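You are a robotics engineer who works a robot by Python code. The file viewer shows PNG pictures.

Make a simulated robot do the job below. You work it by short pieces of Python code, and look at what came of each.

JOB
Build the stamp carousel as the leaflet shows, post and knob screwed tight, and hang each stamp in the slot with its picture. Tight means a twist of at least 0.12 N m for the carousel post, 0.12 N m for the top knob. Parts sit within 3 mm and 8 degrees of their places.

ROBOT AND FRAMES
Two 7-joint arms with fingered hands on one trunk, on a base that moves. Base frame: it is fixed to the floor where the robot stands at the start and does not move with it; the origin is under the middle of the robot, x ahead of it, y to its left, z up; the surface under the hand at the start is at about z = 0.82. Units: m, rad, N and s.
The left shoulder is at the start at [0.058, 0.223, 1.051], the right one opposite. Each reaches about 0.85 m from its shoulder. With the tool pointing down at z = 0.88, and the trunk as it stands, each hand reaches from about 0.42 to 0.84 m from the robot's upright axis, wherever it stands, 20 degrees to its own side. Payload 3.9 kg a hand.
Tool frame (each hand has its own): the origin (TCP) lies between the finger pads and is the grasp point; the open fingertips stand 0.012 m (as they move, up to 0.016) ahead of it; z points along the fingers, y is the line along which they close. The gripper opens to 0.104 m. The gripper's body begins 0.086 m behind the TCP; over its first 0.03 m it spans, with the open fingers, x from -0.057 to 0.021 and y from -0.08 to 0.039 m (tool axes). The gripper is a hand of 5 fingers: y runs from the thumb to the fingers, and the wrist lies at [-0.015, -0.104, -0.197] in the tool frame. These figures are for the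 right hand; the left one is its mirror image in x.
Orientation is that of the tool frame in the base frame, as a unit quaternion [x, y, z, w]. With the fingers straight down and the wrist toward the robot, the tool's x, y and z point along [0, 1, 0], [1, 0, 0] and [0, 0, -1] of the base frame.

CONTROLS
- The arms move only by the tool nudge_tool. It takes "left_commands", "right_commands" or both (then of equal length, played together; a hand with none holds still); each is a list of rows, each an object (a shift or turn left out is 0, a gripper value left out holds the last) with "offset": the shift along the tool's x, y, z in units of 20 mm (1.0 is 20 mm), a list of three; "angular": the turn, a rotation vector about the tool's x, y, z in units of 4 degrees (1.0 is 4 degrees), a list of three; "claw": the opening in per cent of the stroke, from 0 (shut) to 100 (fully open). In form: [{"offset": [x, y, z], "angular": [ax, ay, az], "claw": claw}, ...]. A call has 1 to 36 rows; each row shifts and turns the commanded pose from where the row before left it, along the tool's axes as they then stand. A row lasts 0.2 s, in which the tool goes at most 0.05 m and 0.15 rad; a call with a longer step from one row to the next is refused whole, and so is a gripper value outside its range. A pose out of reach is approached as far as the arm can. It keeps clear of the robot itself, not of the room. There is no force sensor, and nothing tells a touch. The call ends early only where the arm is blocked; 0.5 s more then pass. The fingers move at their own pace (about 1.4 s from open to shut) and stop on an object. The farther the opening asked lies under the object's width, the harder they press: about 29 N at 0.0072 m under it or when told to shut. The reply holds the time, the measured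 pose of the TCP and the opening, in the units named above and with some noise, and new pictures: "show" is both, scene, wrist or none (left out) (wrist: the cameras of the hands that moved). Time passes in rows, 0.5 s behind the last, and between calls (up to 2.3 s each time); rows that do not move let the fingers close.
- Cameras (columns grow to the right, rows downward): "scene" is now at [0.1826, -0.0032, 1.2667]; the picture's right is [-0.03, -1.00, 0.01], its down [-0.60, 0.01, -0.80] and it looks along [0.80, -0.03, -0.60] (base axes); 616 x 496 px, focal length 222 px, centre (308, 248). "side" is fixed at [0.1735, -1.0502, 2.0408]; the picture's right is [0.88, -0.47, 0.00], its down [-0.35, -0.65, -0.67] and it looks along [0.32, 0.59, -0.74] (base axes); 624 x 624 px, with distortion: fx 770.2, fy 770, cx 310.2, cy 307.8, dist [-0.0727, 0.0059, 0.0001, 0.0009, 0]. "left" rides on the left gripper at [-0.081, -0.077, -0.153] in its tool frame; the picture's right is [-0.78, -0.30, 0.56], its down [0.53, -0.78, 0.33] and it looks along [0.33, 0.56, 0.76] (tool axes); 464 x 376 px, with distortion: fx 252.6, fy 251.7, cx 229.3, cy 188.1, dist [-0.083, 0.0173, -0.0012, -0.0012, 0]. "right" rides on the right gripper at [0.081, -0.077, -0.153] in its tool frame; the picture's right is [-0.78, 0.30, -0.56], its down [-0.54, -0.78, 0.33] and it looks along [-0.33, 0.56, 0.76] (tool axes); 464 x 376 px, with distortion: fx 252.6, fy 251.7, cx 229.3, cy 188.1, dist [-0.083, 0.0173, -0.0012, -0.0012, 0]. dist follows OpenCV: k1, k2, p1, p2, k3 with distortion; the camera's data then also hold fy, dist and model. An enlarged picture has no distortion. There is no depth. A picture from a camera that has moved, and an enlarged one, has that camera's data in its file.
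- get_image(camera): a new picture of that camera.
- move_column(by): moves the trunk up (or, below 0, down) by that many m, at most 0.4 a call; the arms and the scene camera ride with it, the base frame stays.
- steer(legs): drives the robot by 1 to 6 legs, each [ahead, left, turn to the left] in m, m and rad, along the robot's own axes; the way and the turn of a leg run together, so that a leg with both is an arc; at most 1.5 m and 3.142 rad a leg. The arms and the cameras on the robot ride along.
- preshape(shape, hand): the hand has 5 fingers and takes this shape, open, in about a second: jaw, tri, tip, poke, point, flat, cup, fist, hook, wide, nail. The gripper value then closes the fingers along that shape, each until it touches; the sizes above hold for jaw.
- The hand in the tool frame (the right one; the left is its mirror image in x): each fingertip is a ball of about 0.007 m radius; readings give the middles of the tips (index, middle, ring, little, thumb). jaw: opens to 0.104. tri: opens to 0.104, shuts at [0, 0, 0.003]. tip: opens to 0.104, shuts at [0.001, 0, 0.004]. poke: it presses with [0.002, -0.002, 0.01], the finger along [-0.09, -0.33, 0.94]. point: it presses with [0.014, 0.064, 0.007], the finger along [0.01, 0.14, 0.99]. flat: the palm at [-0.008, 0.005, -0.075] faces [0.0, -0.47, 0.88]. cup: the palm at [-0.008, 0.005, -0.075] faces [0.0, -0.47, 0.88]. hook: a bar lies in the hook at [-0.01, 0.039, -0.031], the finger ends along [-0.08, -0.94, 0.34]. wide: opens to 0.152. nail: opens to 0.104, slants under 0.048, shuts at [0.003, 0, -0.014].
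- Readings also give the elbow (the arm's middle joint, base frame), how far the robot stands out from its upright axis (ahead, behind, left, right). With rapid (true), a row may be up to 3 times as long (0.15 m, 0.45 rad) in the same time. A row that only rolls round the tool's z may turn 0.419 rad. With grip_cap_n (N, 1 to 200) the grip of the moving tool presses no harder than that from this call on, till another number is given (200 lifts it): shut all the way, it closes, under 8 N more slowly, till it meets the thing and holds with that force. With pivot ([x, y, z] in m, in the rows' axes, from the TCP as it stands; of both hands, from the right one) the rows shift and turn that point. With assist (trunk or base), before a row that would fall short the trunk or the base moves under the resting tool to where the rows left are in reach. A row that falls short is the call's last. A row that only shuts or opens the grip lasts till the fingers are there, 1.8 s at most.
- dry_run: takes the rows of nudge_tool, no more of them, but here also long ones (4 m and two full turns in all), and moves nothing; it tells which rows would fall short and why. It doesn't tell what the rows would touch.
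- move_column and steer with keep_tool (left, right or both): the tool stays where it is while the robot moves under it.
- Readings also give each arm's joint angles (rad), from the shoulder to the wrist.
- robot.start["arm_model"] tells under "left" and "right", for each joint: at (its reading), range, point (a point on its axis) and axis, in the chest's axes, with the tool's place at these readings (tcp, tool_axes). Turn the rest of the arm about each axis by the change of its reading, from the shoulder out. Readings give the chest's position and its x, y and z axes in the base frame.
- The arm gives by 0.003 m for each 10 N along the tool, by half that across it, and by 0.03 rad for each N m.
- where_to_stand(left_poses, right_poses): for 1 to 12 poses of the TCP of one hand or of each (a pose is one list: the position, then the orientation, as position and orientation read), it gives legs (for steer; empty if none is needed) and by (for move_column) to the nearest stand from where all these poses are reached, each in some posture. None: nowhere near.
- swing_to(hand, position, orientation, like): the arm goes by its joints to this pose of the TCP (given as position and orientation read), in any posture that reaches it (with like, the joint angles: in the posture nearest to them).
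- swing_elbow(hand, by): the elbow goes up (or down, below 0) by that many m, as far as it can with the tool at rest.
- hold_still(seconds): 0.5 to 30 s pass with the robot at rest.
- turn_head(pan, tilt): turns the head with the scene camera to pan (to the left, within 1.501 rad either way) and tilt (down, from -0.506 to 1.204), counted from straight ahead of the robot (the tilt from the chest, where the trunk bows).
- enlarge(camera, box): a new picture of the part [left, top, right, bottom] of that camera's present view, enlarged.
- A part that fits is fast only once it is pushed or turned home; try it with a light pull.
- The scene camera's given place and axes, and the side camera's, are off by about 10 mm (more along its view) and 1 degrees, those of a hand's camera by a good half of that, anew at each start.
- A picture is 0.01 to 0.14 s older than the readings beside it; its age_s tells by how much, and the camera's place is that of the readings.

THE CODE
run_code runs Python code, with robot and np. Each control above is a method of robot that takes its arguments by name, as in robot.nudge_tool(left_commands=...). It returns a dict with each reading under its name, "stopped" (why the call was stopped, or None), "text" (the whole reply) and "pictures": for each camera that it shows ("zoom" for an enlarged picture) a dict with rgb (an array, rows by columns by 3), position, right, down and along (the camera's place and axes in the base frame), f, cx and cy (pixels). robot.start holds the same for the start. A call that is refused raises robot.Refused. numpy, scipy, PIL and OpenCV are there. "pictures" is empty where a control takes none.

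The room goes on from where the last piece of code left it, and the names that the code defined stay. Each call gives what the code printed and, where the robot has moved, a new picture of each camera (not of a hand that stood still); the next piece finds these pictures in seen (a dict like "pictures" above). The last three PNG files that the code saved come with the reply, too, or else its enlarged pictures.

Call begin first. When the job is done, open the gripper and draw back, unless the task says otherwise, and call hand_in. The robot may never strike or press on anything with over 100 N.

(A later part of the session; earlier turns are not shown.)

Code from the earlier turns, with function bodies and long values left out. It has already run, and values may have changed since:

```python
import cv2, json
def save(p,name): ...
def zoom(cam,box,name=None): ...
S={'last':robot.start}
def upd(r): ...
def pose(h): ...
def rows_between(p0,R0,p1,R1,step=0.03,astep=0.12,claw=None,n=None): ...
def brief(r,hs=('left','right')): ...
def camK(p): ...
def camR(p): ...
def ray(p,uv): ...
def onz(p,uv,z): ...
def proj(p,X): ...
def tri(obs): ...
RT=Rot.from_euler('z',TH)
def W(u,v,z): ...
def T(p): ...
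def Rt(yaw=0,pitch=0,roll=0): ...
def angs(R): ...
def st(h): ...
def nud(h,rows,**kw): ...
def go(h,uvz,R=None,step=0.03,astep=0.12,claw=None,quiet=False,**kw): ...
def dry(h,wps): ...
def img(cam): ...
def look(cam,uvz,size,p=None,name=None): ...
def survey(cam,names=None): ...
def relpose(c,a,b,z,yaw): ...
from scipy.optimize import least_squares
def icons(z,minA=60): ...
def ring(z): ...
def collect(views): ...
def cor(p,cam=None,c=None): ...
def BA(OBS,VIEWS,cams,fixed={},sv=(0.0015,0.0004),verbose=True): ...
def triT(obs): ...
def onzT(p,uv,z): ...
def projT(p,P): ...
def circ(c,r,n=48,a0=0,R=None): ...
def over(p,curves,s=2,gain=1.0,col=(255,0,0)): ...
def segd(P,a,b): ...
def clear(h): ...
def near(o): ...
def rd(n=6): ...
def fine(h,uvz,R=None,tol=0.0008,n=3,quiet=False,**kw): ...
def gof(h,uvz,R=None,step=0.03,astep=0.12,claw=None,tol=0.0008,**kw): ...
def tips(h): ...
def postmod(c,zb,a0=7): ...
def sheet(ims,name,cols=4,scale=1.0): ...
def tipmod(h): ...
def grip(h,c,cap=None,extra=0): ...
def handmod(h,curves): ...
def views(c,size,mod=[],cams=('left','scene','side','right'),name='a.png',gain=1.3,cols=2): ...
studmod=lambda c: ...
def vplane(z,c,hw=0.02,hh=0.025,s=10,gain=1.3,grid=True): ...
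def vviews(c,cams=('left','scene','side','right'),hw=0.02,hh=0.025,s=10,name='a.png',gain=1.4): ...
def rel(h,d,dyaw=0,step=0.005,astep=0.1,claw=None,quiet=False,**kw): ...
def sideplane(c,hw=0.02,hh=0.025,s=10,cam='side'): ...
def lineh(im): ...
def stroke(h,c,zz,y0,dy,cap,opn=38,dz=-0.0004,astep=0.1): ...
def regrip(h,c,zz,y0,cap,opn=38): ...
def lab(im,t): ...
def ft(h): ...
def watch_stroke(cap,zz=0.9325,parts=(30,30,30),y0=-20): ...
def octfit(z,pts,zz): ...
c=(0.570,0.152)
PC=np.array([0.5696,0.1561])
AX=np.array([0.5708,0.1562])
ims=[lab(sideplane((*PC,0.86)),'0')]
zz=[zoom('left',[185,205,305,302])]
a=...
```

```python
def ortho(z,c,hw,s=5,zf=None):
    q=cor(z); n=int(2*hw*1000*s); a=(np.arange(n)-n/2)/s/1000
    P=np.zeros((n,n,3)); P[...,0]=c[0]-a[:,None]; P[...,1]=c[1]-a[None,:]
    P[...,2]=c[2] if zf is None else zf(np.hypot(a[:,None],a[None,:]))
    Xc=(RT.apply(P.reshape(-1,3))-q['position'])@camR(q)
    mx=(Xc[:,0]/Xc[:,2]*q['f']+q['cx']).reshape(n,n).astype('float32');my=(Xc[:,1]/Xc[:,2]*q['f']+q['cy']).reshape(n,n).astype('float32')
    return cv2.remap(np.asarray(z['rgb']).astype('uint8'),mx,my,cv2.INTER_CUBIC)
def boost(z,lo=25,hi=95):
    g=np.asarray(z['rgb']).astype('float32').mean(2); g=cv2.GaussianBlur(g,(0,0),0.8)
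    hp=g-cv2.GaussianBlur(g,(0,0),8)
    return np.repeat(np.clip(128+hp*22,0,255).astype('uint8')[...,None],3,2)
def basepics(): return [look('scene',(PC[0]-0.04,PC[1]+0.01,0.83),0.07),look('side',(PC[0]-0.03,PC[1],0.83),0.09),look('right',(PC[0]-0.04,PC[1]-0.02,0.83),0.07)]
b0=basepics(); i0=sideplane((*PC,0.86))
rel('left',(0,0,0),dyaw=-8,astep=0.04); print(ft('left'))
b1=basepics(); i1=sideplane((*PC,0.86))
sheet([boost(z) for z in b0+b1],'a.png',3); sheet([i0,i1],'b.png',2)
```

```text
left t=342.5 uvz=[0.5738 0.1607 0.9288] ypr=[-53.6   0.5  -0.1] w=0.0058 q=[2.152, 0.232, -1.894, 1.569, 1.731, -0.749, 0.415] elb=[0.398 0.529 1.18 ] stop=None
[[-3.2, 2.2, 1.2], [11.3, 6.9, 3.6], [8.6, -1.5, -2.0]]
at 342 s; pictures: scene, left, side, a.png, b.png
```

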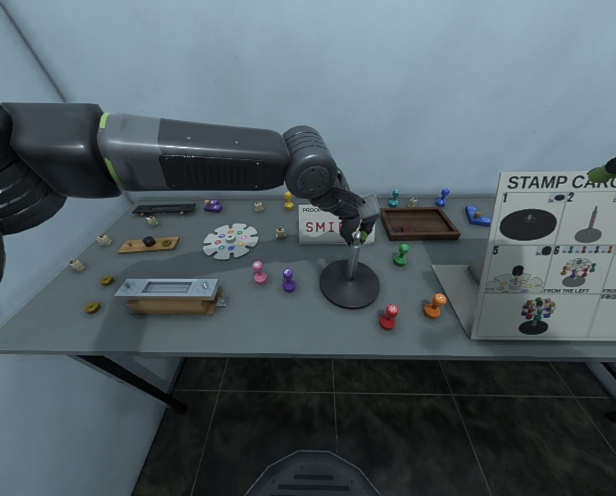

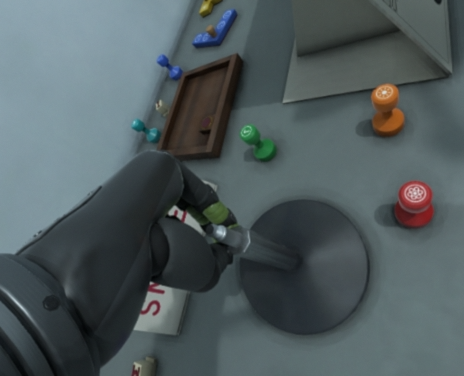

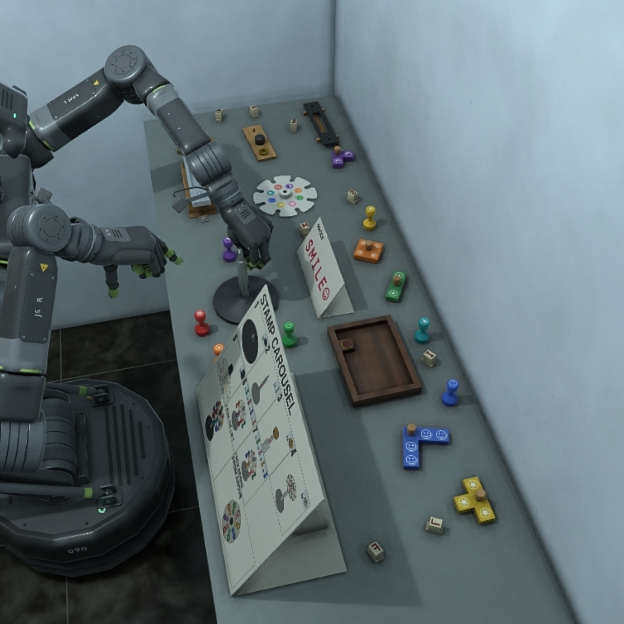

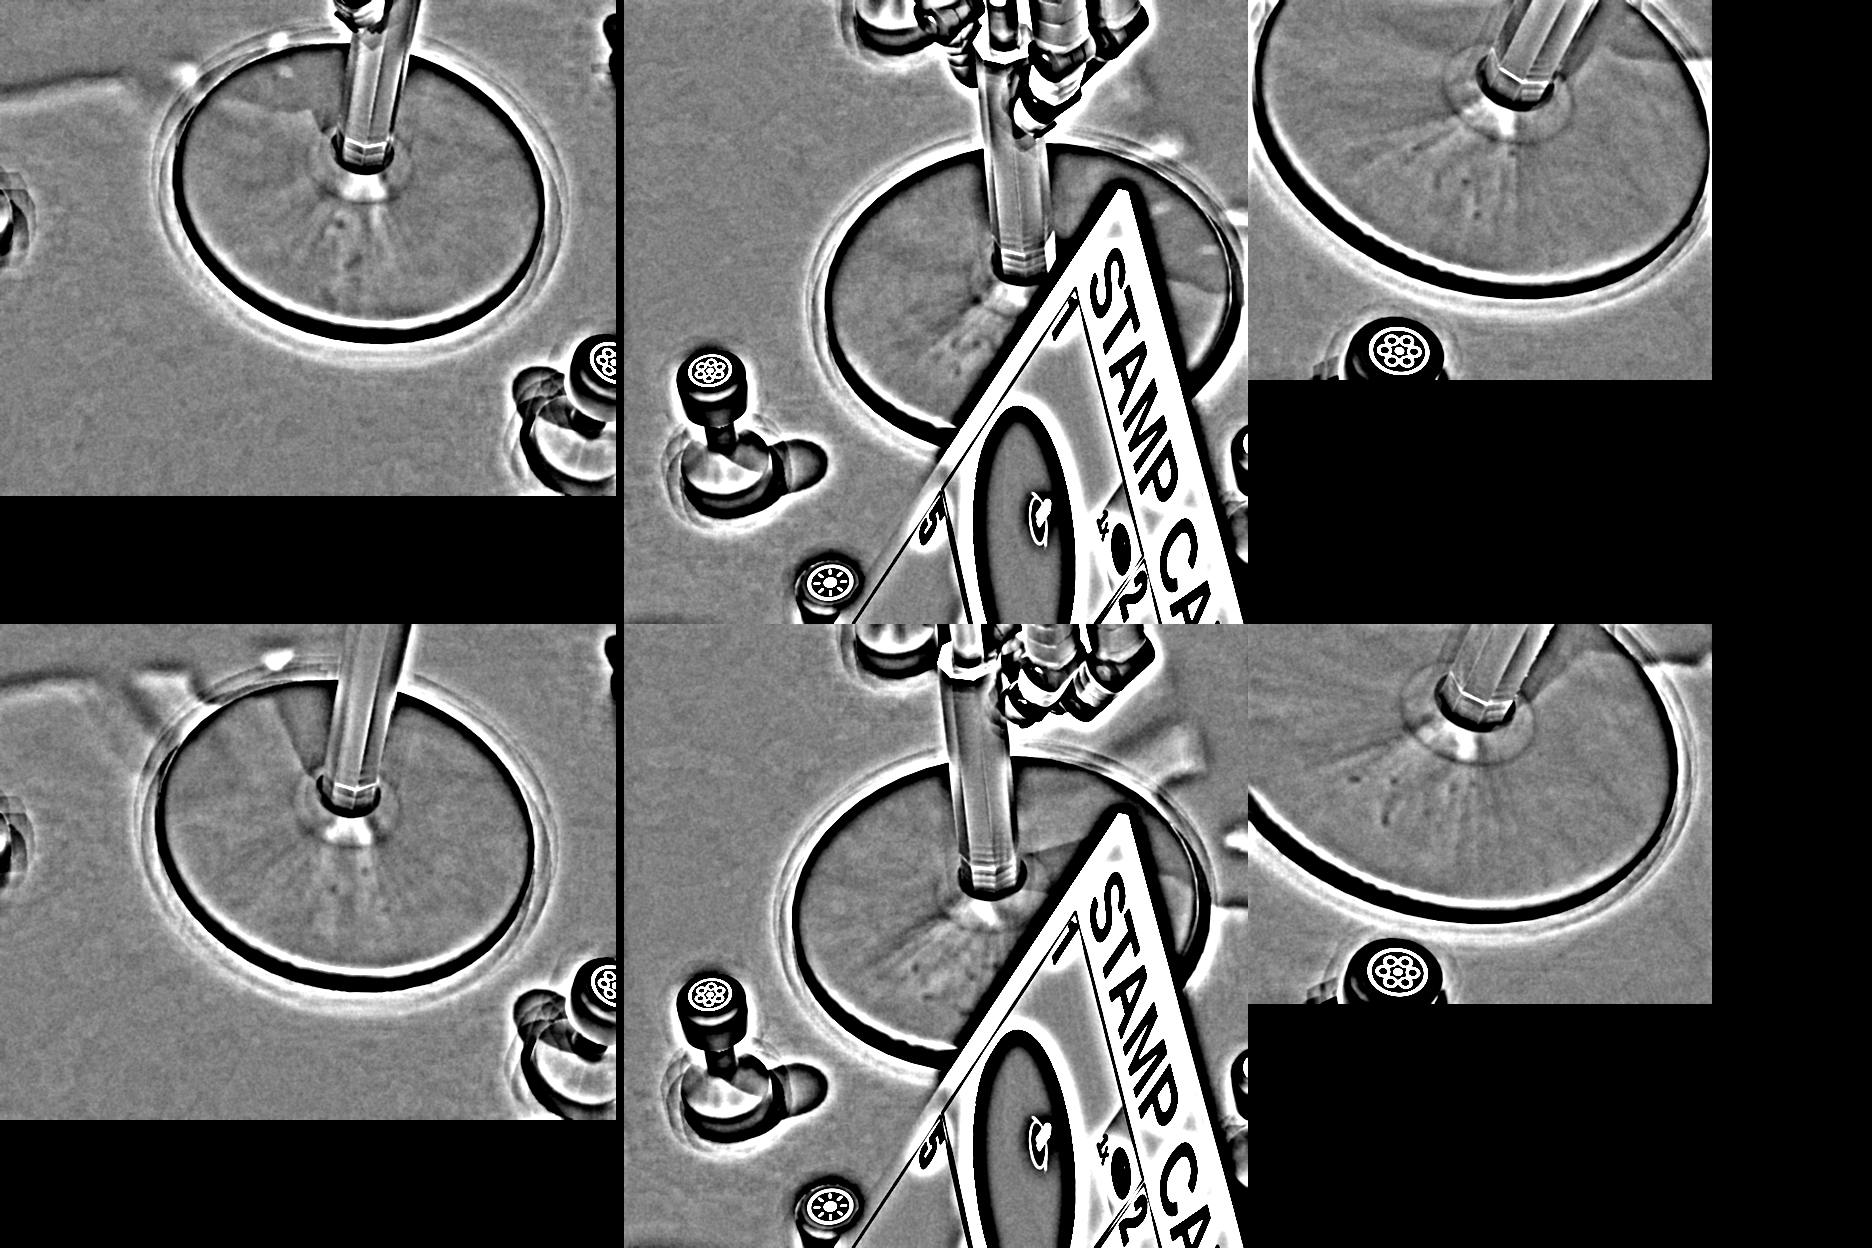

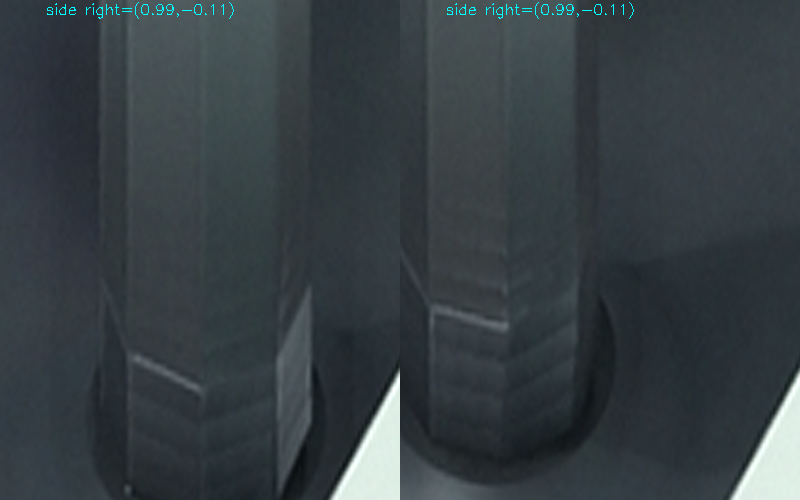

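```python
nud('left',[{'claw':70},{},{}]); st('left')
p,R=pose('left')
go('left',(0.567,0.16,1.02),R,step=0.015)
c=(0.558,0.160)
zs=vviews((*c,0.955),name='a.png',hh=0.03)
zs=vviews((*c,0.855),name='b.png')
dry('left',[((0.55,0.25,1.02),Rt(0,0,-30)),((0.53,0.24,0.97),Rt(25,0,-75)),((*c,0.928),Rt(25,0,-75)),((*c,0.928),Rt(0,0,-75)),((*c,0.928),Rt(-30,0,-75))]);
```

```text
left t=343.8 uvz=[0.5721 0.1565 0.9271] ypr=[-53.7   0.2   0.1] w=0.0750 q=[2.152, 0.227, -1.895, 1.571, 1.731, -0.75, 0.421] elb=[0.404 0.529 1.179] stop=None
left t=345.6 uvz=[0.5651 0.1617 1.0208] ypr=[-53.7   0.2  -0. ] w=0.0750 q=[2.253, 0.246, -1.768, 1.497, 1.888, -0.929, 0.316] elb=[0.385 0.529 1.216] stop=None
every row is in reach
left fingertips at the last pose, as now bent (base frame): [[0.606, -0.033, 0.937], [0.609, -0.03, 0.919], [0.618, 0.049, 0.919], [0.624, 0.057, 0.91], [0.547, 0.032, 0.928]]
at 346 s; pictures: scene, left, side, a.png, b.png
```

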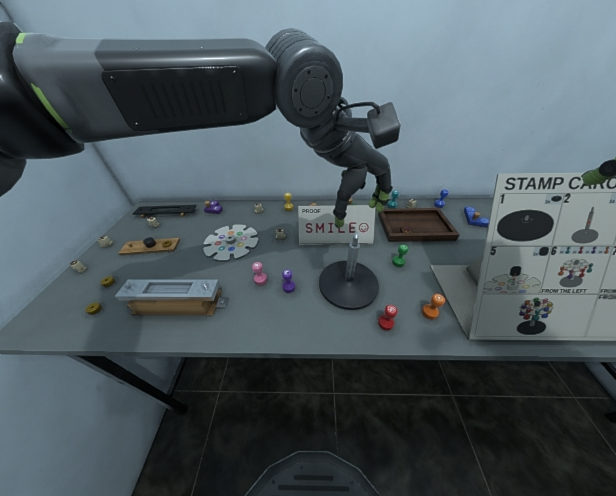

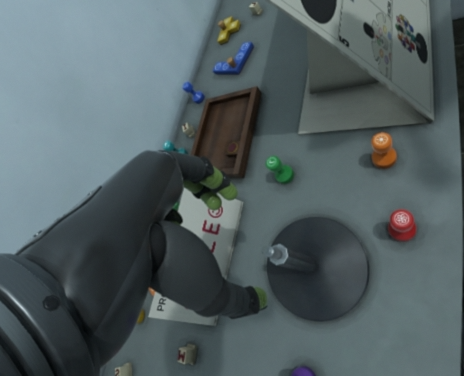

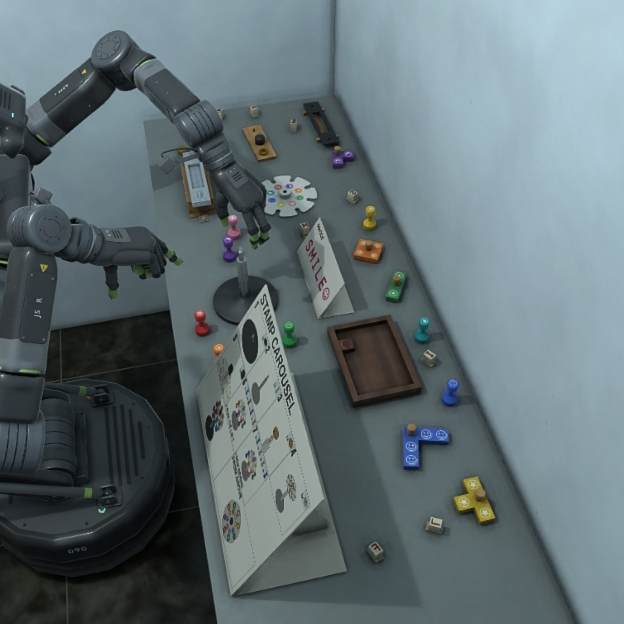

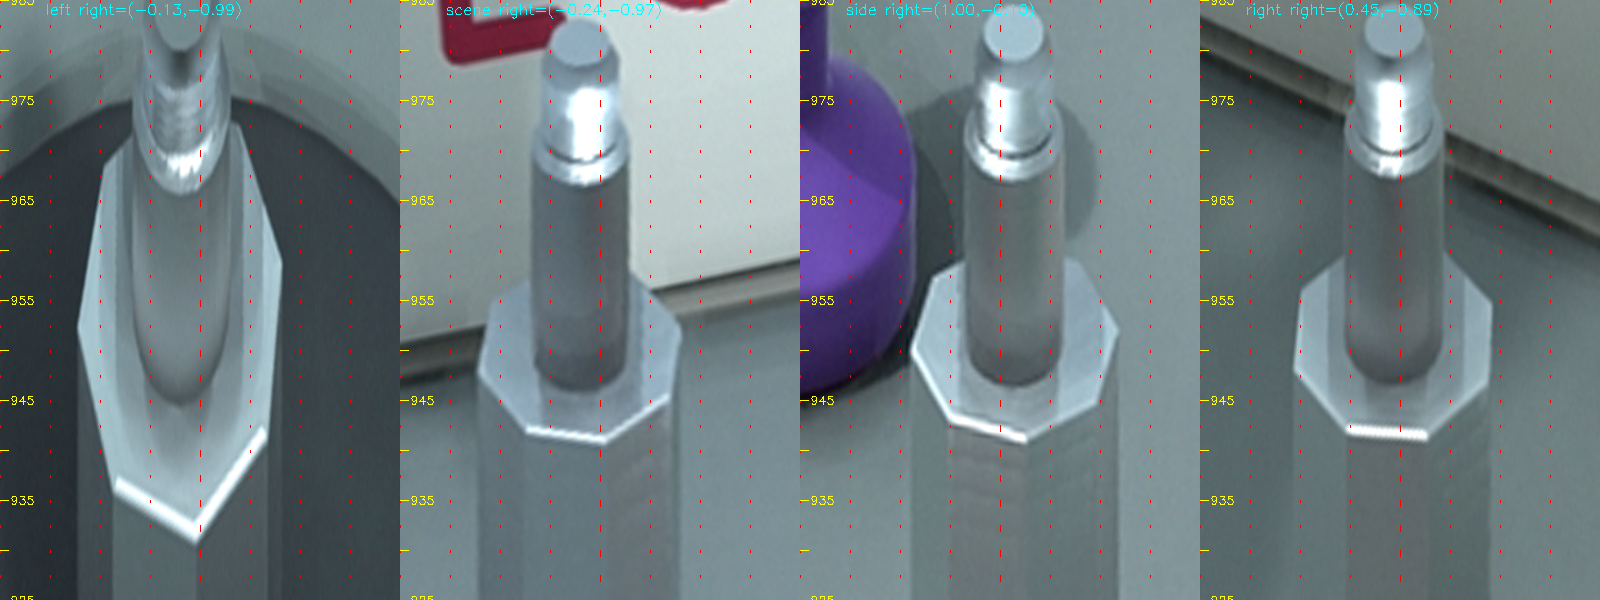

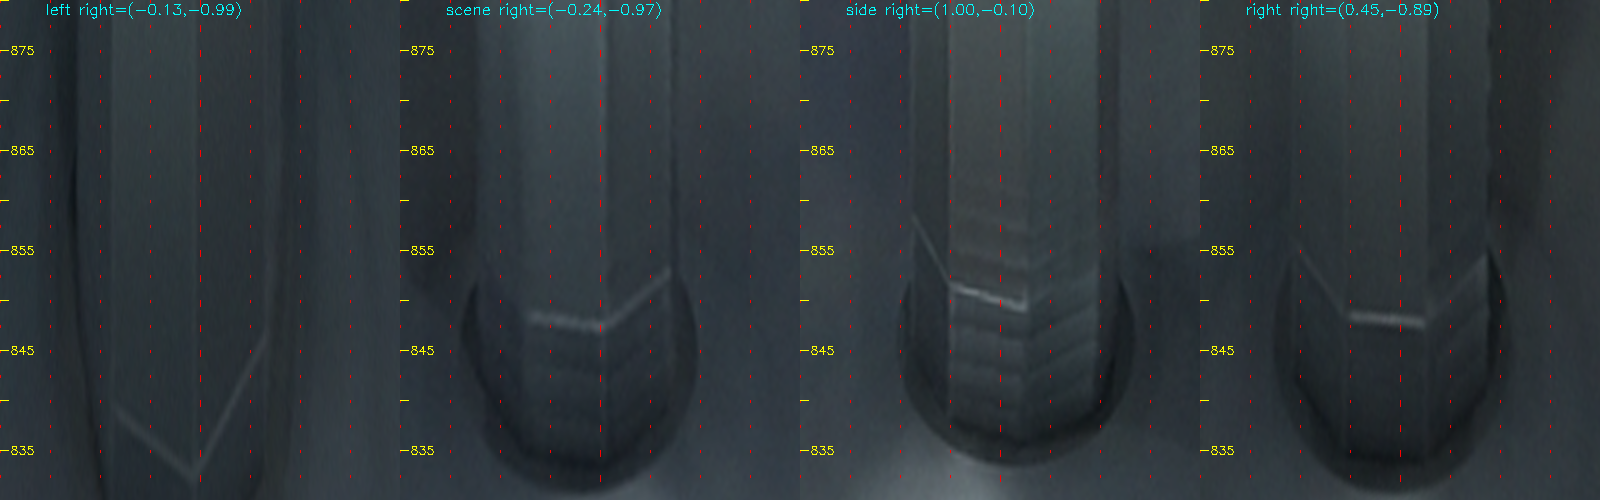

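```python
PC=np.array([0.5597,0.1617])
go('left',(0.54,0.25,1.04),Rt(0,0,-30),claw=55)
Rs=Rt(24,0,-75); zs_=T(Rs.apply([0,0,1])); tgt=np.array([*PC,0.931])-0.002*zs_
go('left',tgt-0.06*zs_+[0,0,0.04],Rs,astep=0.08)
print(tips('left'))
```

```text
left t=347.9 uvz=[0.5404 0.2486 1.0412] ypr=[ -0.    0.  -29.9] w=0.0568 q=[2.541, 0.567, -2.028, 1.981, 1.571, -0.757, 1.686] elb=[0.305 0.628 1.252] stop=None
left t=351.1 uvz=[0.5355 0.2169 0.9881] ypr=[ 23.8  -0.3 -75.4] w=0.0568 q=[1.602, 0.661, -1.557, 2.347, 0.11, -1.197, 2.882] elb=[0.373 0.66  1.02 ] stop=None
[[0.5705 0.2254 0.9954]
 [0.5698 0.2299 0.9778]
 [0.5056 0.2684 0.9778]
 [0.4992 0.2759 0.9687]
 [0.5026 0.1996 0.9875]]
at 351 s; pictures: scene, left, side
```

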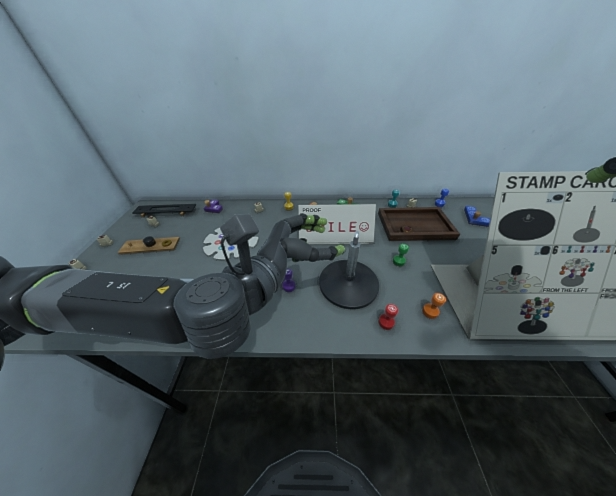

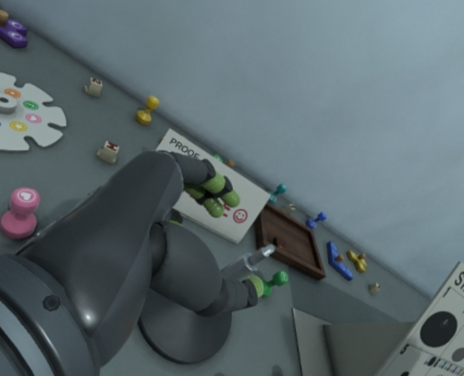

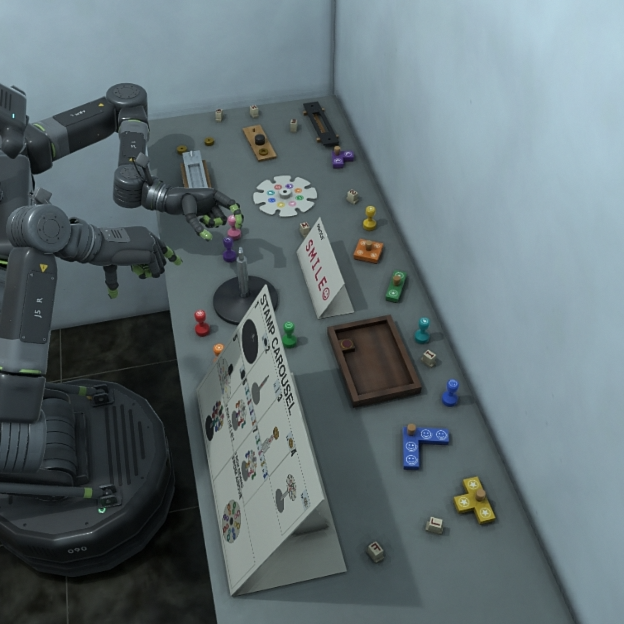

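```python
go('left',tgt-0.04*zs_+[0,0,0.005],Rs,step=0.015)
gof('left',tgt,Rs,step=0.01)
grip('left',0,6,5)
grip('left',0,20,3); st('left')
zs=views((*PC,0.92),0.13,[],gain=1.3)
```

```text
left t=352.4 uvz=[0.5446 0.1973 0.9454] ypr=[ 23.8  -0.1 -74.8] w=0.0568 q=[1.398, 0.59, -1.497, 2.258, -0.023, -1.176, 2.796] elb=[0.374 0.638 0.962] stop=None
left t=355.1 uvz=[0.5594 0.1633 0.931 ] ypr=[ 24.   -0.  -75.1] w=0.0568 q=[1.208, 0.45, -1.339, 2.143, -0.07, -1.168, 2.627] elb=[0.368 0.594 0.906] stop=None
grip left 0.017 [[-0.0088, 0.0157, 0.003], [0.0091, 0.0165, 0.0044], [-0.0001, -0.0161, 0.0031]]
grip left 0.0159 [[-0.0088, 0.0157, 0.003], [0.0091, 0.0165, 0.0044], [0.0, -0.0144, 0.0021]]
left t=359.2 uvz=[0.5596 0.1625 0.9306] ypr=[ 23.9  -0.1 -74.8] w=0.0159 q=[1.208, 0.45, -1.339, 2.143, -0.07, -1.166, 2.627] elb=[0.368 0.594 0.906] stop=None
at 359 s; pictures: scene, left, side, a.png
```

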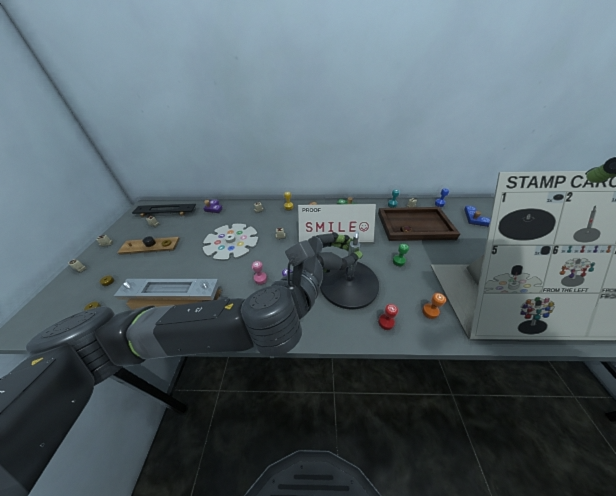

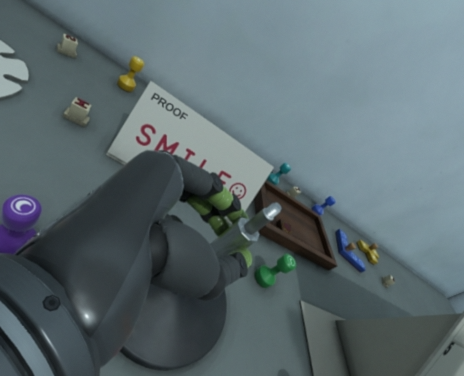

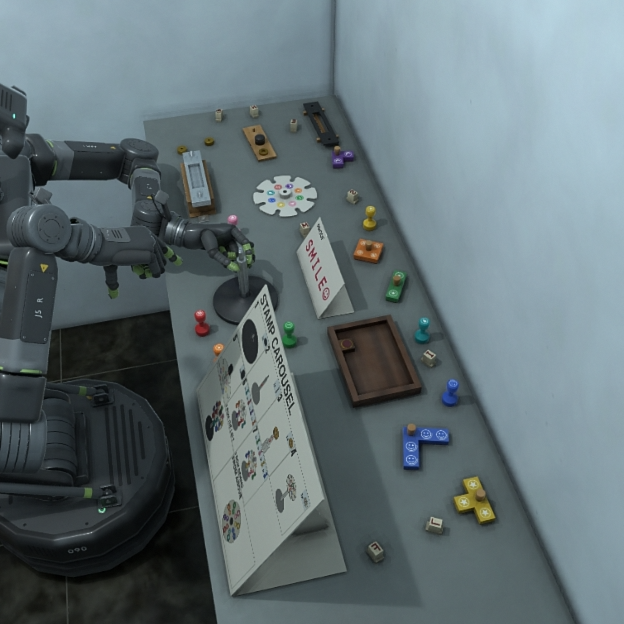

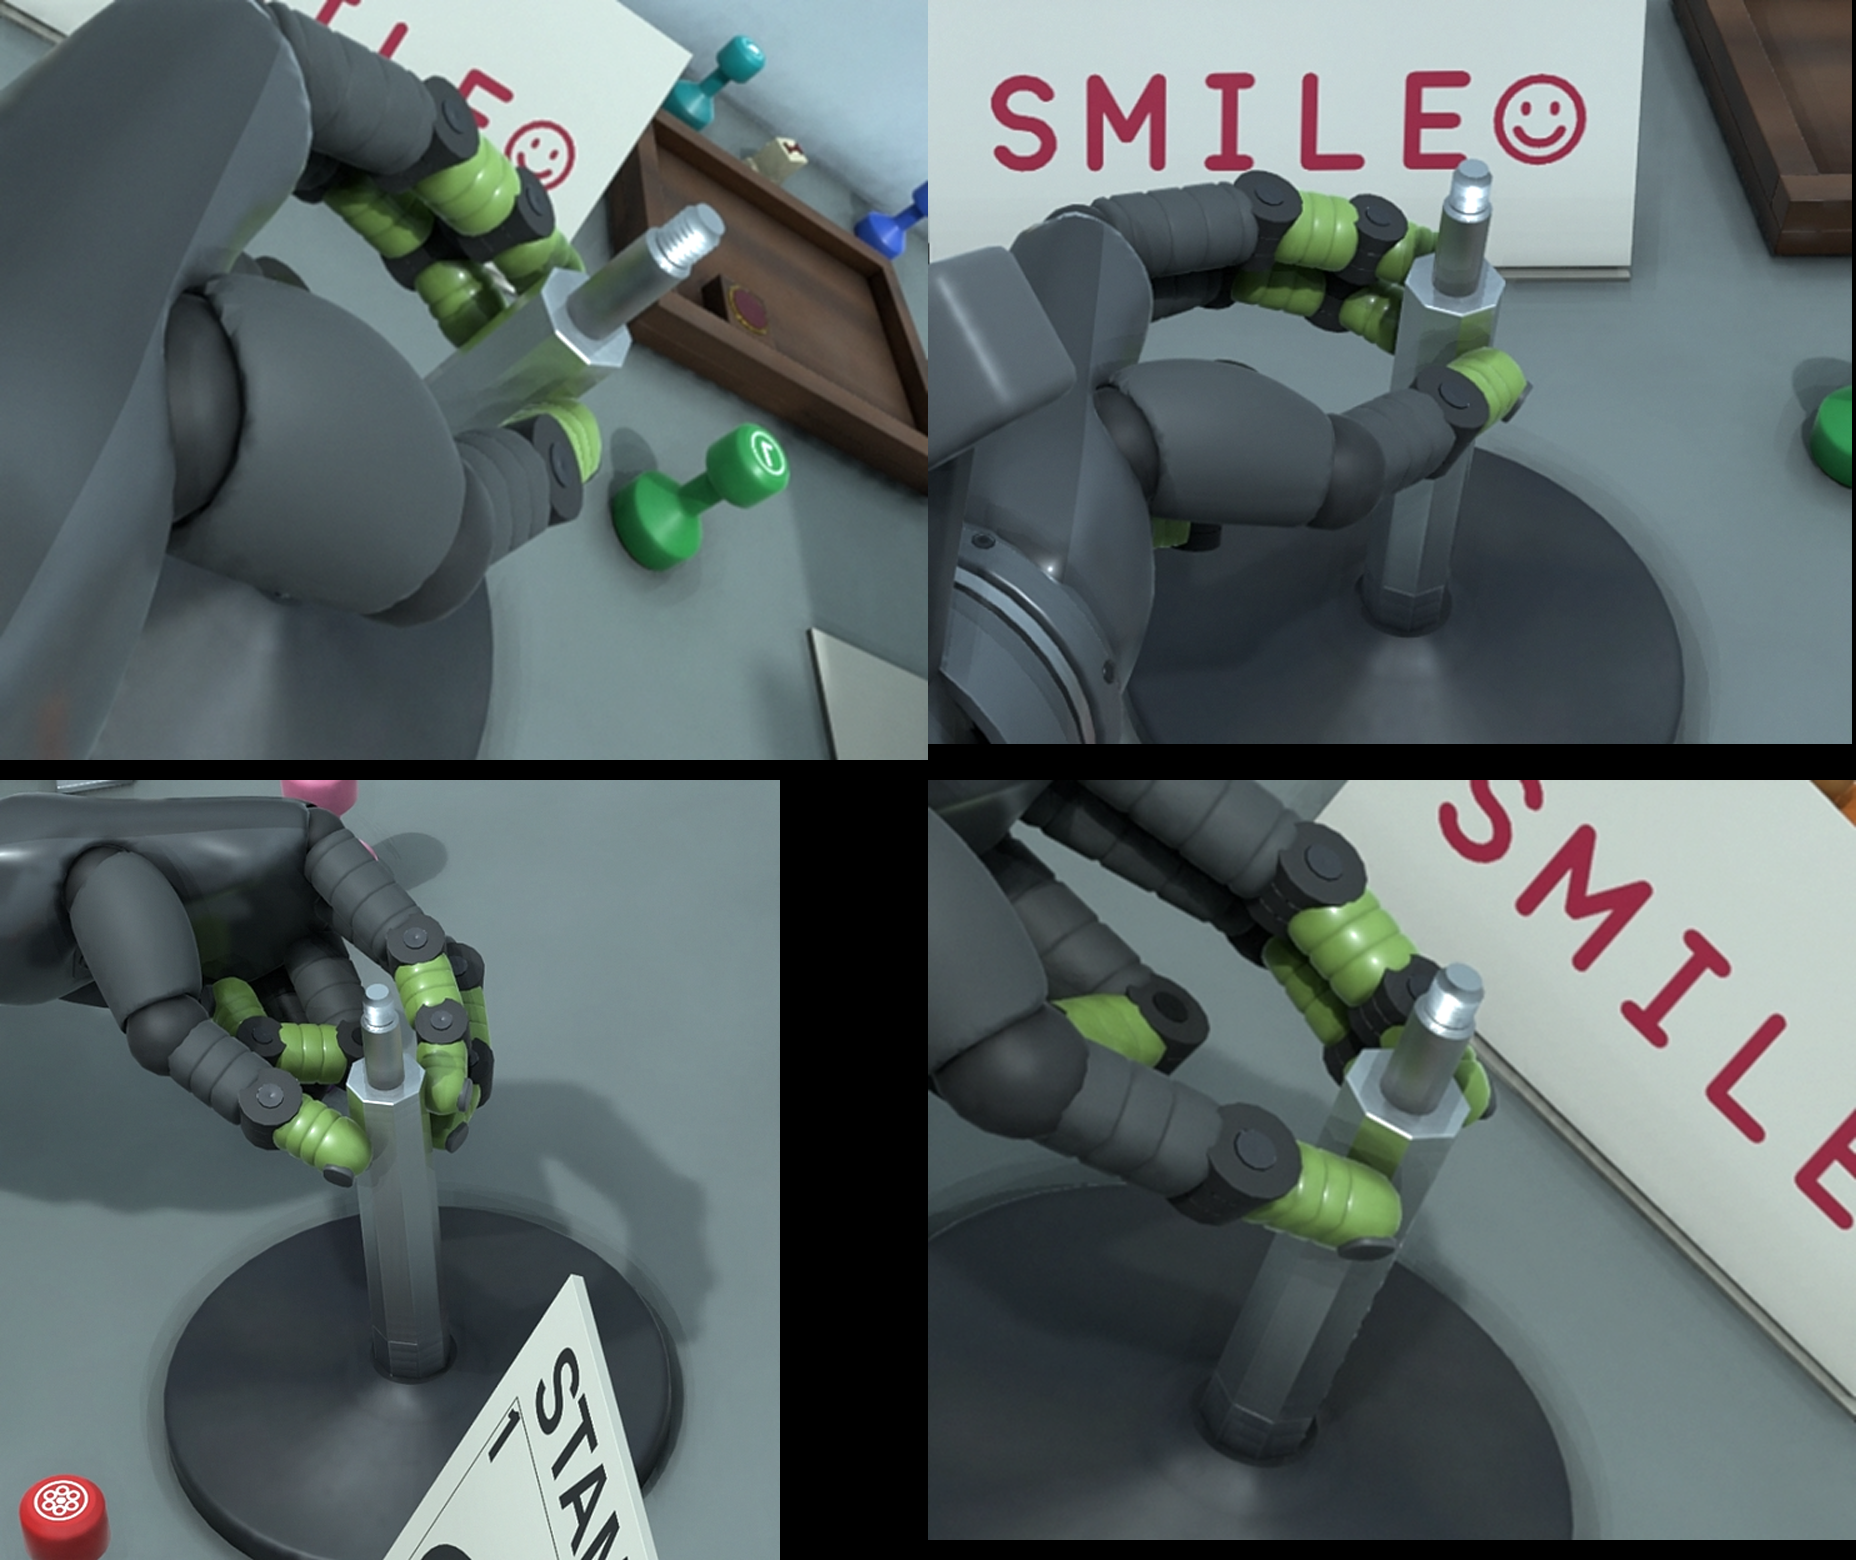

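```python
r=upd(robot.swing_elbow(hand='left',by=0.07)); st('left'); print(ft('left'))
def polar(z,c,r0=0.02,r1=0.062):
    q=cor(z); a=np.radians(np.arange(0,360,0.5)); rr=np.linspace(r0,r1,120)
    P=np.zeros((120,720,3)); P[...,0]=c[0]+rr[:,None]*np.cos(a); P[...,1]=c[1]+rr[:,None]*np.sin(a); P[...,2]=(0.839-(rr-0.02)*0.21)[:,None]
    Xc=(RT.apply(P.reshape(-1,3))-q['position'])@camR(q)
    mx=(Xc[:,0]/Xc[:,2]*q['f']+q['cx']).reshape(120,720).astype('float32');my=(Xc[:,1]/Xc[:,2]*q['f']+q['cy']).reshape(120,720).astype('float32')
    return cv2.remap(boost(z),mx,my,cv2.INTER_CUBIC)
def snap():
    return dict(side=sideplane((*PC,0.86)),rb=look('right',(PC[0]-0.025,PC[1]-0.015,0.835),0.07),sb=look('side',(PC[0]-0.02,PC[1],0.87),0.12),hand=zoom('left',[200,190,300,271]))
SN=[snap()]
grip('left',0,29,2)
rel('left',(0,0,-0.001),step=0.001)
for d in (5,5):
    rel('left',(0,0,0),dyaw=-d,astep=0.03); print(ft('left')); SN.append(snap())
sheet([s['side'] for s in SN],'a.png',5); sheet([boost(s['rb']) for s in SN]+[s['hand'] for s in SN],'b.png',len(SN))
```

```text
left t=360.1 uvz=[0.5595 0.1625 0.9306] ypr=[ 23.9  -0.  -75. ] w=0.0159 q=[1.447, 0.473, -1.588, 2.142, -0.066, -1.182, 2.883] elb=[0.39  0.604 0.969] stop=None
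[[-8.8, 15.7, 3.0], [9.1, 16.5, 4.4], [0.0, -14.4, 2.1]]
grip left 0.0151 [[-0.0075, 0.0148, 0.0045], [0.01, 0.0157, 0.0047], [0.0006, -0.0146, 0.0018]]
left t=361.2 uvz=[0.5586 0.1623 0.9313] ypr=[ 23.7   0.1 -75. ] w=0.0147 q=[1.433, 0.473, -1.567, 2.143, -0.059, -1.182, 2.861] elb=[0.392 0.603 0.967] stop=None
left t=362.2 uvz=[0.56   0.162  0.9312] ypr=[ 19.3   0.2 -75.1] w=0.0142 q=[1.356, 0.515, -1.484, 2.128, -0.038, -1.042, 2.754] elb=[0.378 0.612 0.948] stop=None
[[-8.7, 15.2, 4.3], [10.0, 15.2, 2.5], [0.1, -15.3, 1.4]]
left t=363.1 uvz=[0.5603 0.1637 0.9308] ypr=[ 14.5  -0.1 -75.2] w=0.0142 q=[1.302, 0.55, -1.408, 2.105, 0.019, -0.899, 2.655] elb=[0.369 0.626 0.938] stop=None
[[-8.7, 15.2, 4.3], [9.7, 13.0, 3.0], [-0.1, -14.8, 3.3]]
at 363 s; pictures: scene, left, side, a.png, b.png
```

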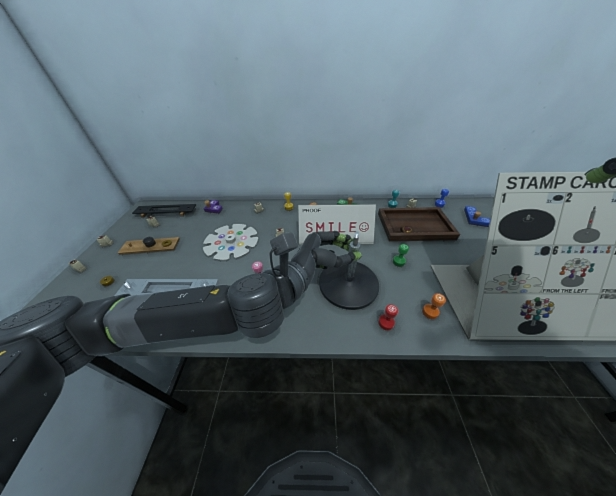

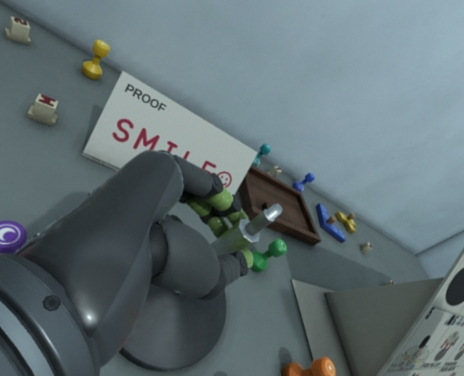

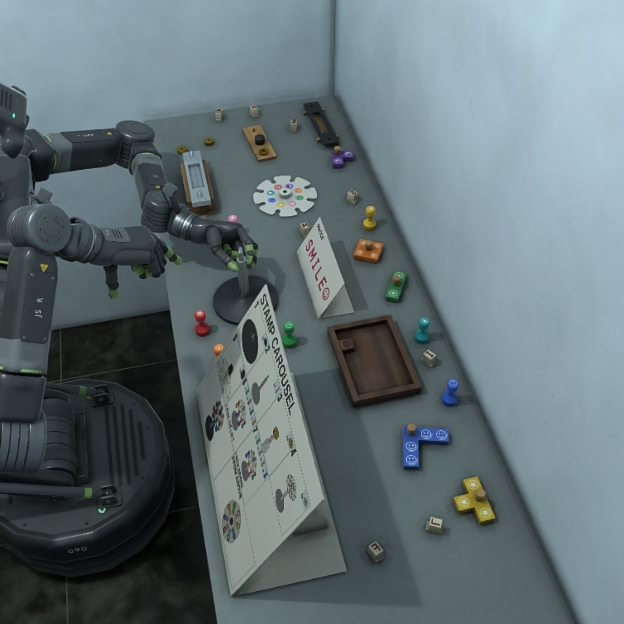

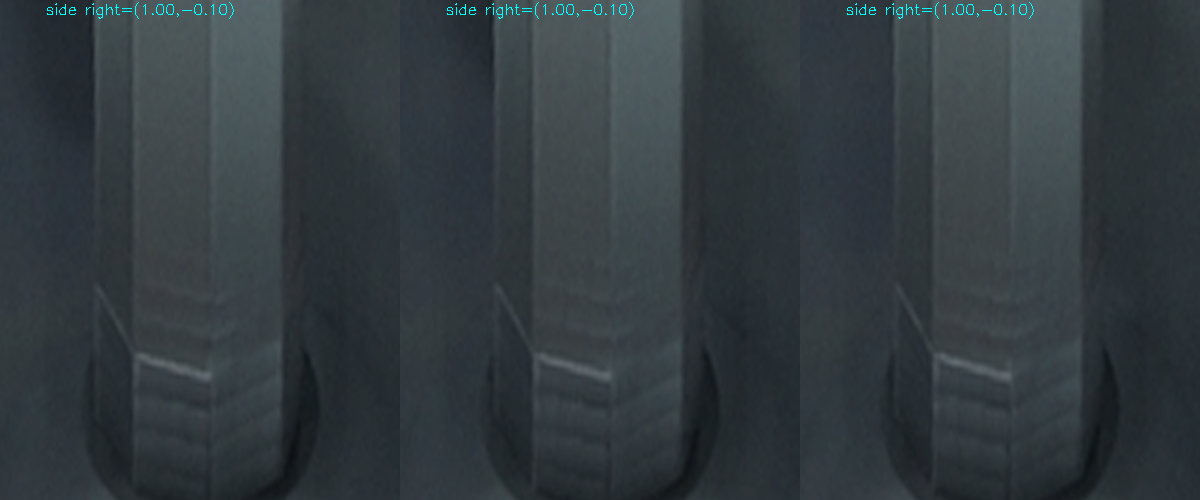

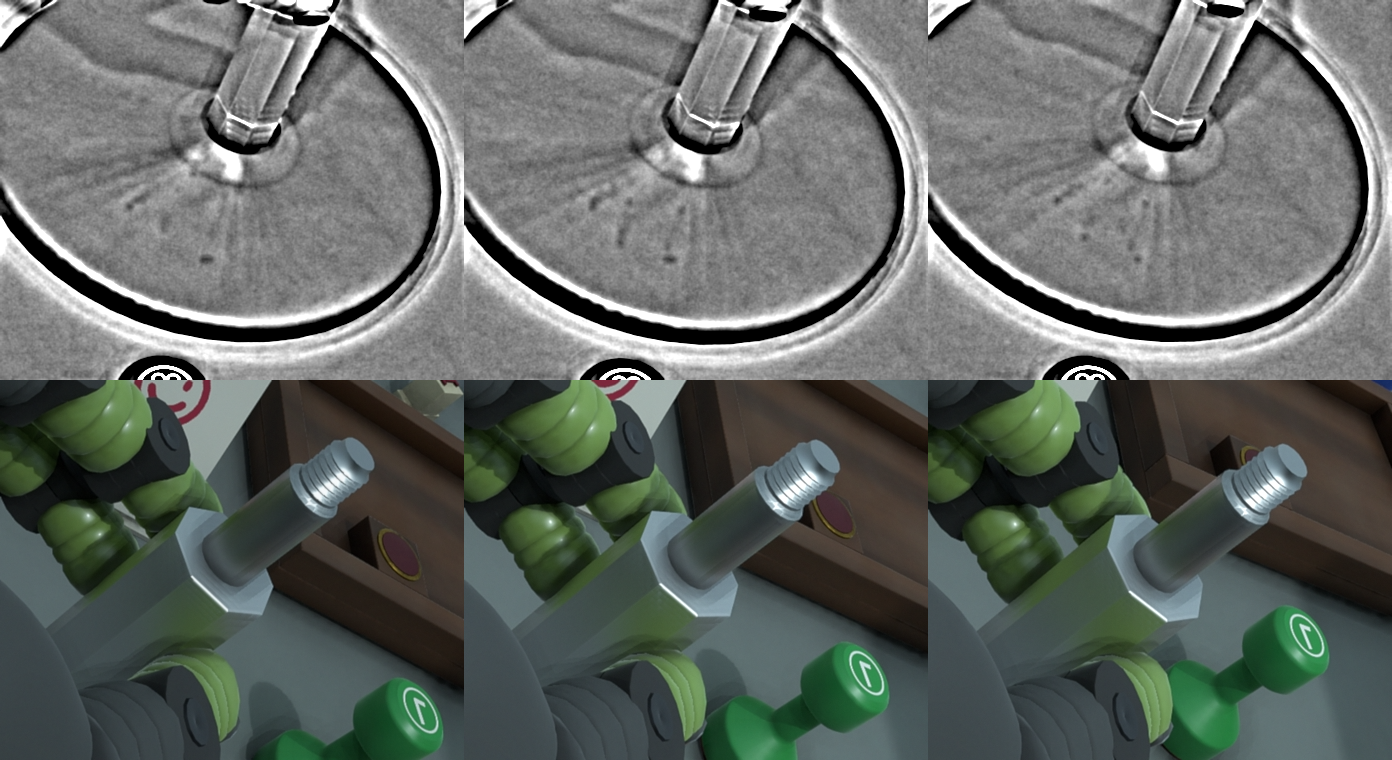

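```python
SN=SN[-1:]
for d in (4,4):
    rel('left',(0,0,0),dyaw=-d,astep=0.03); print(ft('left')); SN.append(snap())
    if T(S['last']['left_elbow'])[2]<0.92: break
sheet([s['side'] for s in SN],'a.png',5); sheet([boost(s['rb']) for s in SN]+[s['hand'] for s in SN],'b.png',len(SN))
```

```text
left t=364.0 uvz=[0.5607 0.1638 0.9304] ypr=[ 10.9  -0.2 -75.1] w=0.0137 q=[1.285, 0.572, -1.372, 2.082, 0.084, -0.796, 2.574] elb=[0.364 0.631 0.933] stop=None
[[-9.1, 13.1, 2.7], [9.1, 14.0, 1.9], [-0.9, -14.7, 3.2]]
left t=365.1 uvz=[0.5599 0.1615 0.9311] ypr=[  6.5  -0.1 -75.1] w=0.0128 q=[1.312, 0.6, -1.388, 2.056, 0.145, -0.675, 2.536] elb=[0.361 0.638 0.944] stop=None
[[-9.2, 13.2, 4.3], [9.1, 14.0, 1.9], [-0.9, -14.7, 3.2]]
at 365 s; pictures: scene, left, side, a.png, b.png
```

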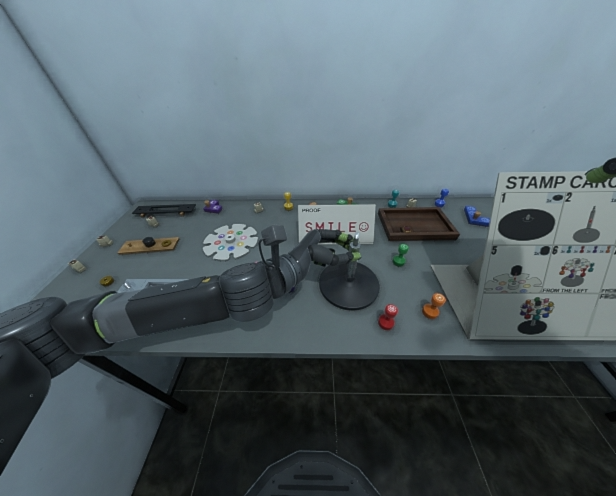

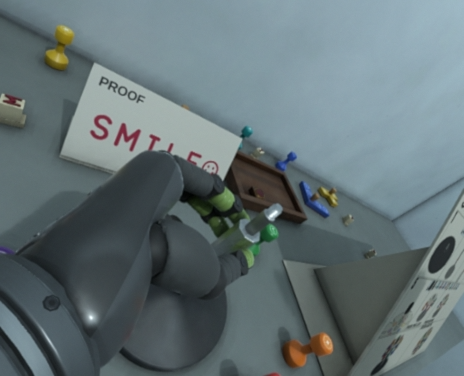

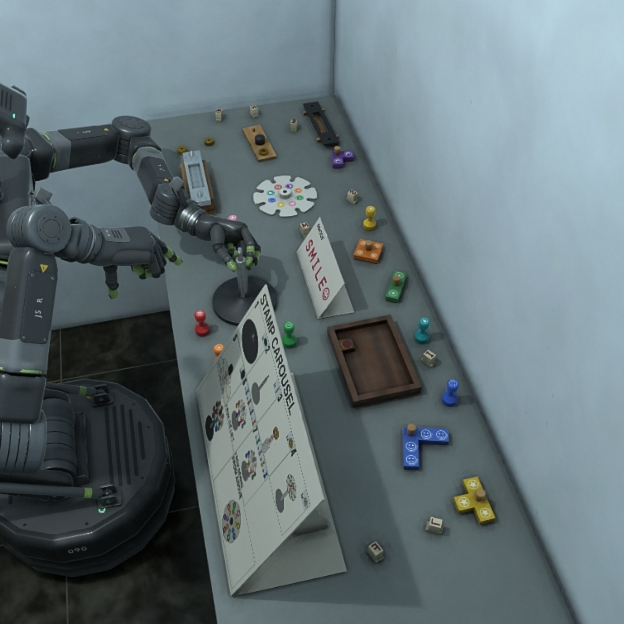

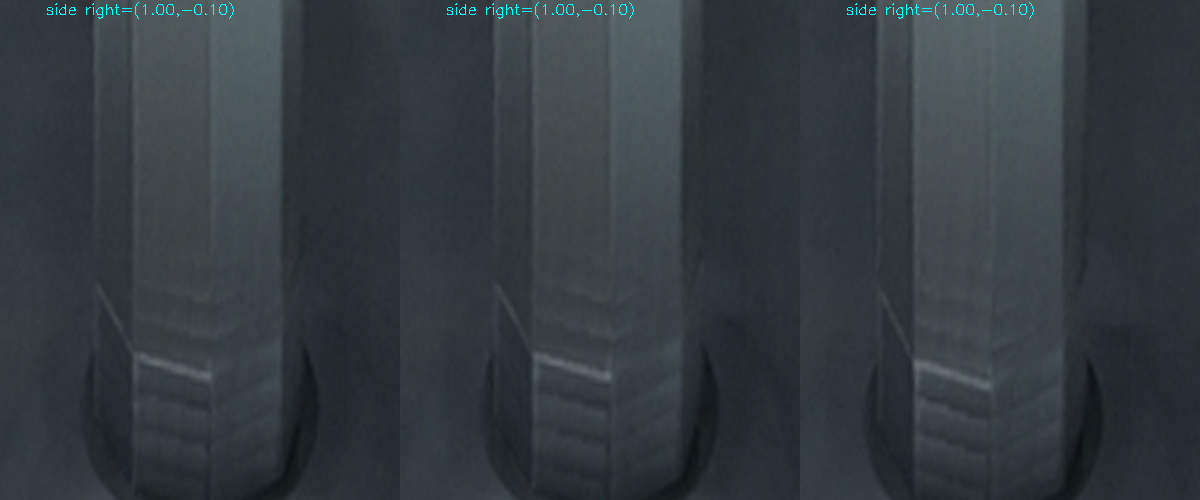

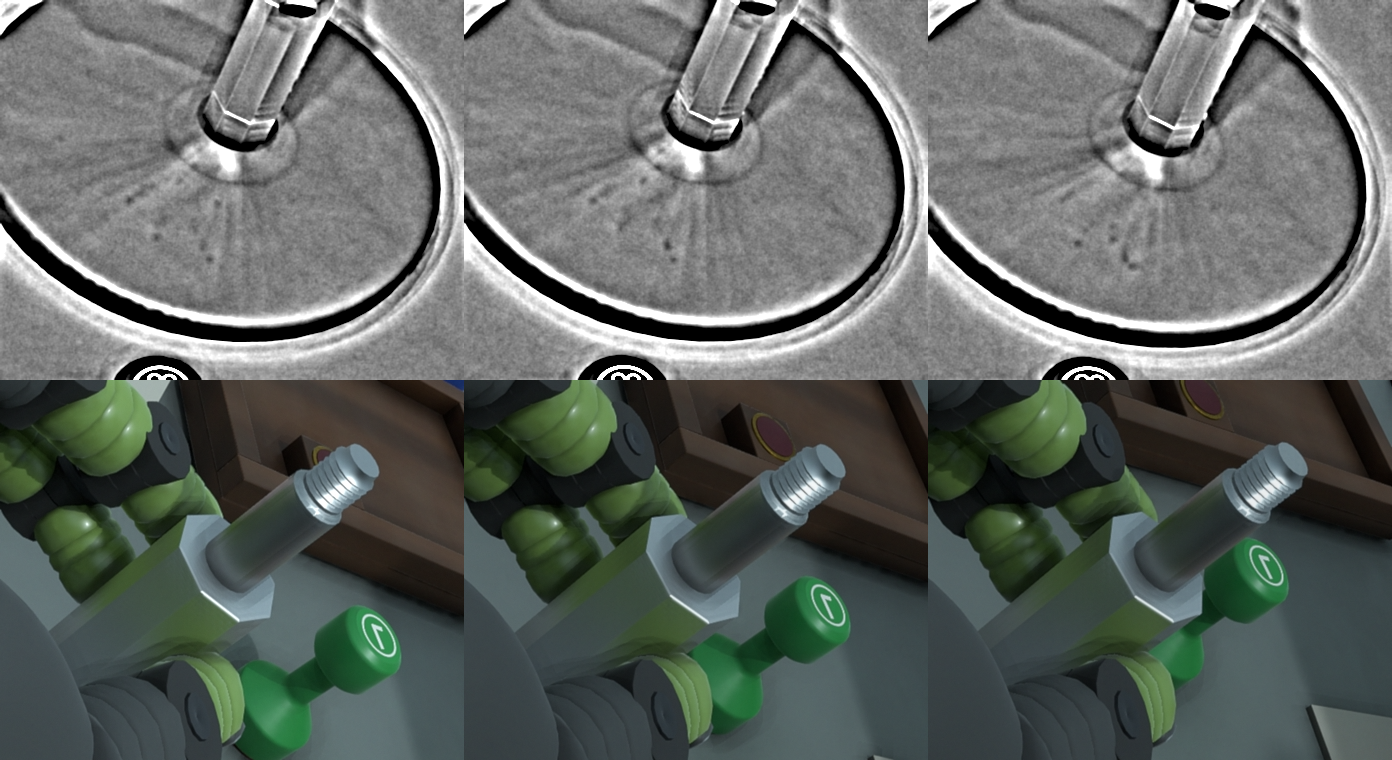

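```python
def feats(cam,boxes): return [dict(zoom(cam,b),cam=cam) for b in boxes]
def camshift(A,B,zplane=0.85):
    # small rigid motion of the camera between two sets of like zooms, from tracked corners with rough depth
    rows=[];rhs=[]
    for a,b in zip(A,B):
        g0=cv2.cvtColor(np.asarray(a['rgb']).astype('uint8'),cv2.COLOR_RGB2GRAY);g1=cv2.cvtColor(np.asarray(b['rgb']).astype('uint8'),cv2.COLOR_RGB2GRAY)
        p0=cv2.goodFeaturesToTrack(g0,60,0.08,8)
        if p0 is None: continue
        p1,ok,_=cv2.calcOpticalFlowPyrLK(g0,g1,p0,None,winSize=(21,21),maxLevel=3)
        q=cor(a);Rc=camR(q)
        for x0,x1,k in zip(p0[:,0],p1[:,0],ok[:,0]):
            if not k: continue
            X=onz(q,x0,zplane); Xc=(X-q['position'])@Rc
            if not 0.1<Xc[2]<0.9: continue
            J=np.array([[1,0,-Xc[0]/Xc[2]],[0,1,-Xc[1]/Xc[2]]])/Xc[2]
            d=X-q['position']; Sk=np.array([[0,-d[2],d[1]],[d[2],0,-d[0]],[-d[1],d[0],0]])
            rows.append(np.c_[J@Rc.T@Sk,-J@Rc.T]); rhs.append((x1-x0)/a['f'])
    Am=np.vstack(rows);bm=np.concatenate(rhs)
    s=least_squares(lambda x:(Am@x-bm)/3e-4,np.zeros(6),loss='cauchy',x_scale=1e-3)
    return np.degrees(T(s.x[:3])),T(s.x[3:])*1000,len(bm)//2,np.median(np.abs(s.fun))
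BX=[[20,10,170,131],[110,60,260,150],[250,100,400,221],[270,270,400,375]]
A=feats('left',BX); st('left')
nud('left',[{'claw':50},{},{},{}]); st('left')
B=feats('left',BX)
print(camshift(A,B))
sheet(A+B,'a.png',4)
```

```text
left t=365.1 uvz=[0.5599 0.1615 0.9311] ypr=[  6.5  -0.1 -75.1] w=0.0128 q=[1.312, 0.6, -1.388, 2.056, 0.145, -0.675, 2.536] elb=[0.361 0.638 0.944] stop=None
left t=367.3 uvz=[0.5574 0.163  0.9307] ypr=[  6.   -0.3 -75.1] w=0.0522 q=[1.312, 0.604, -1.389, 2.054, 0.15, -0.663, 2.534] elb=[0.362 0.642 0.941] stop=None
(array([-0.1174,  0.033 , -0.4009]), array([-0.7116,  2.05  , -0.437 ]), 186, np.float64(0.9469053425920184))
at 367 s; pictures: scene, left, side, a.png
```

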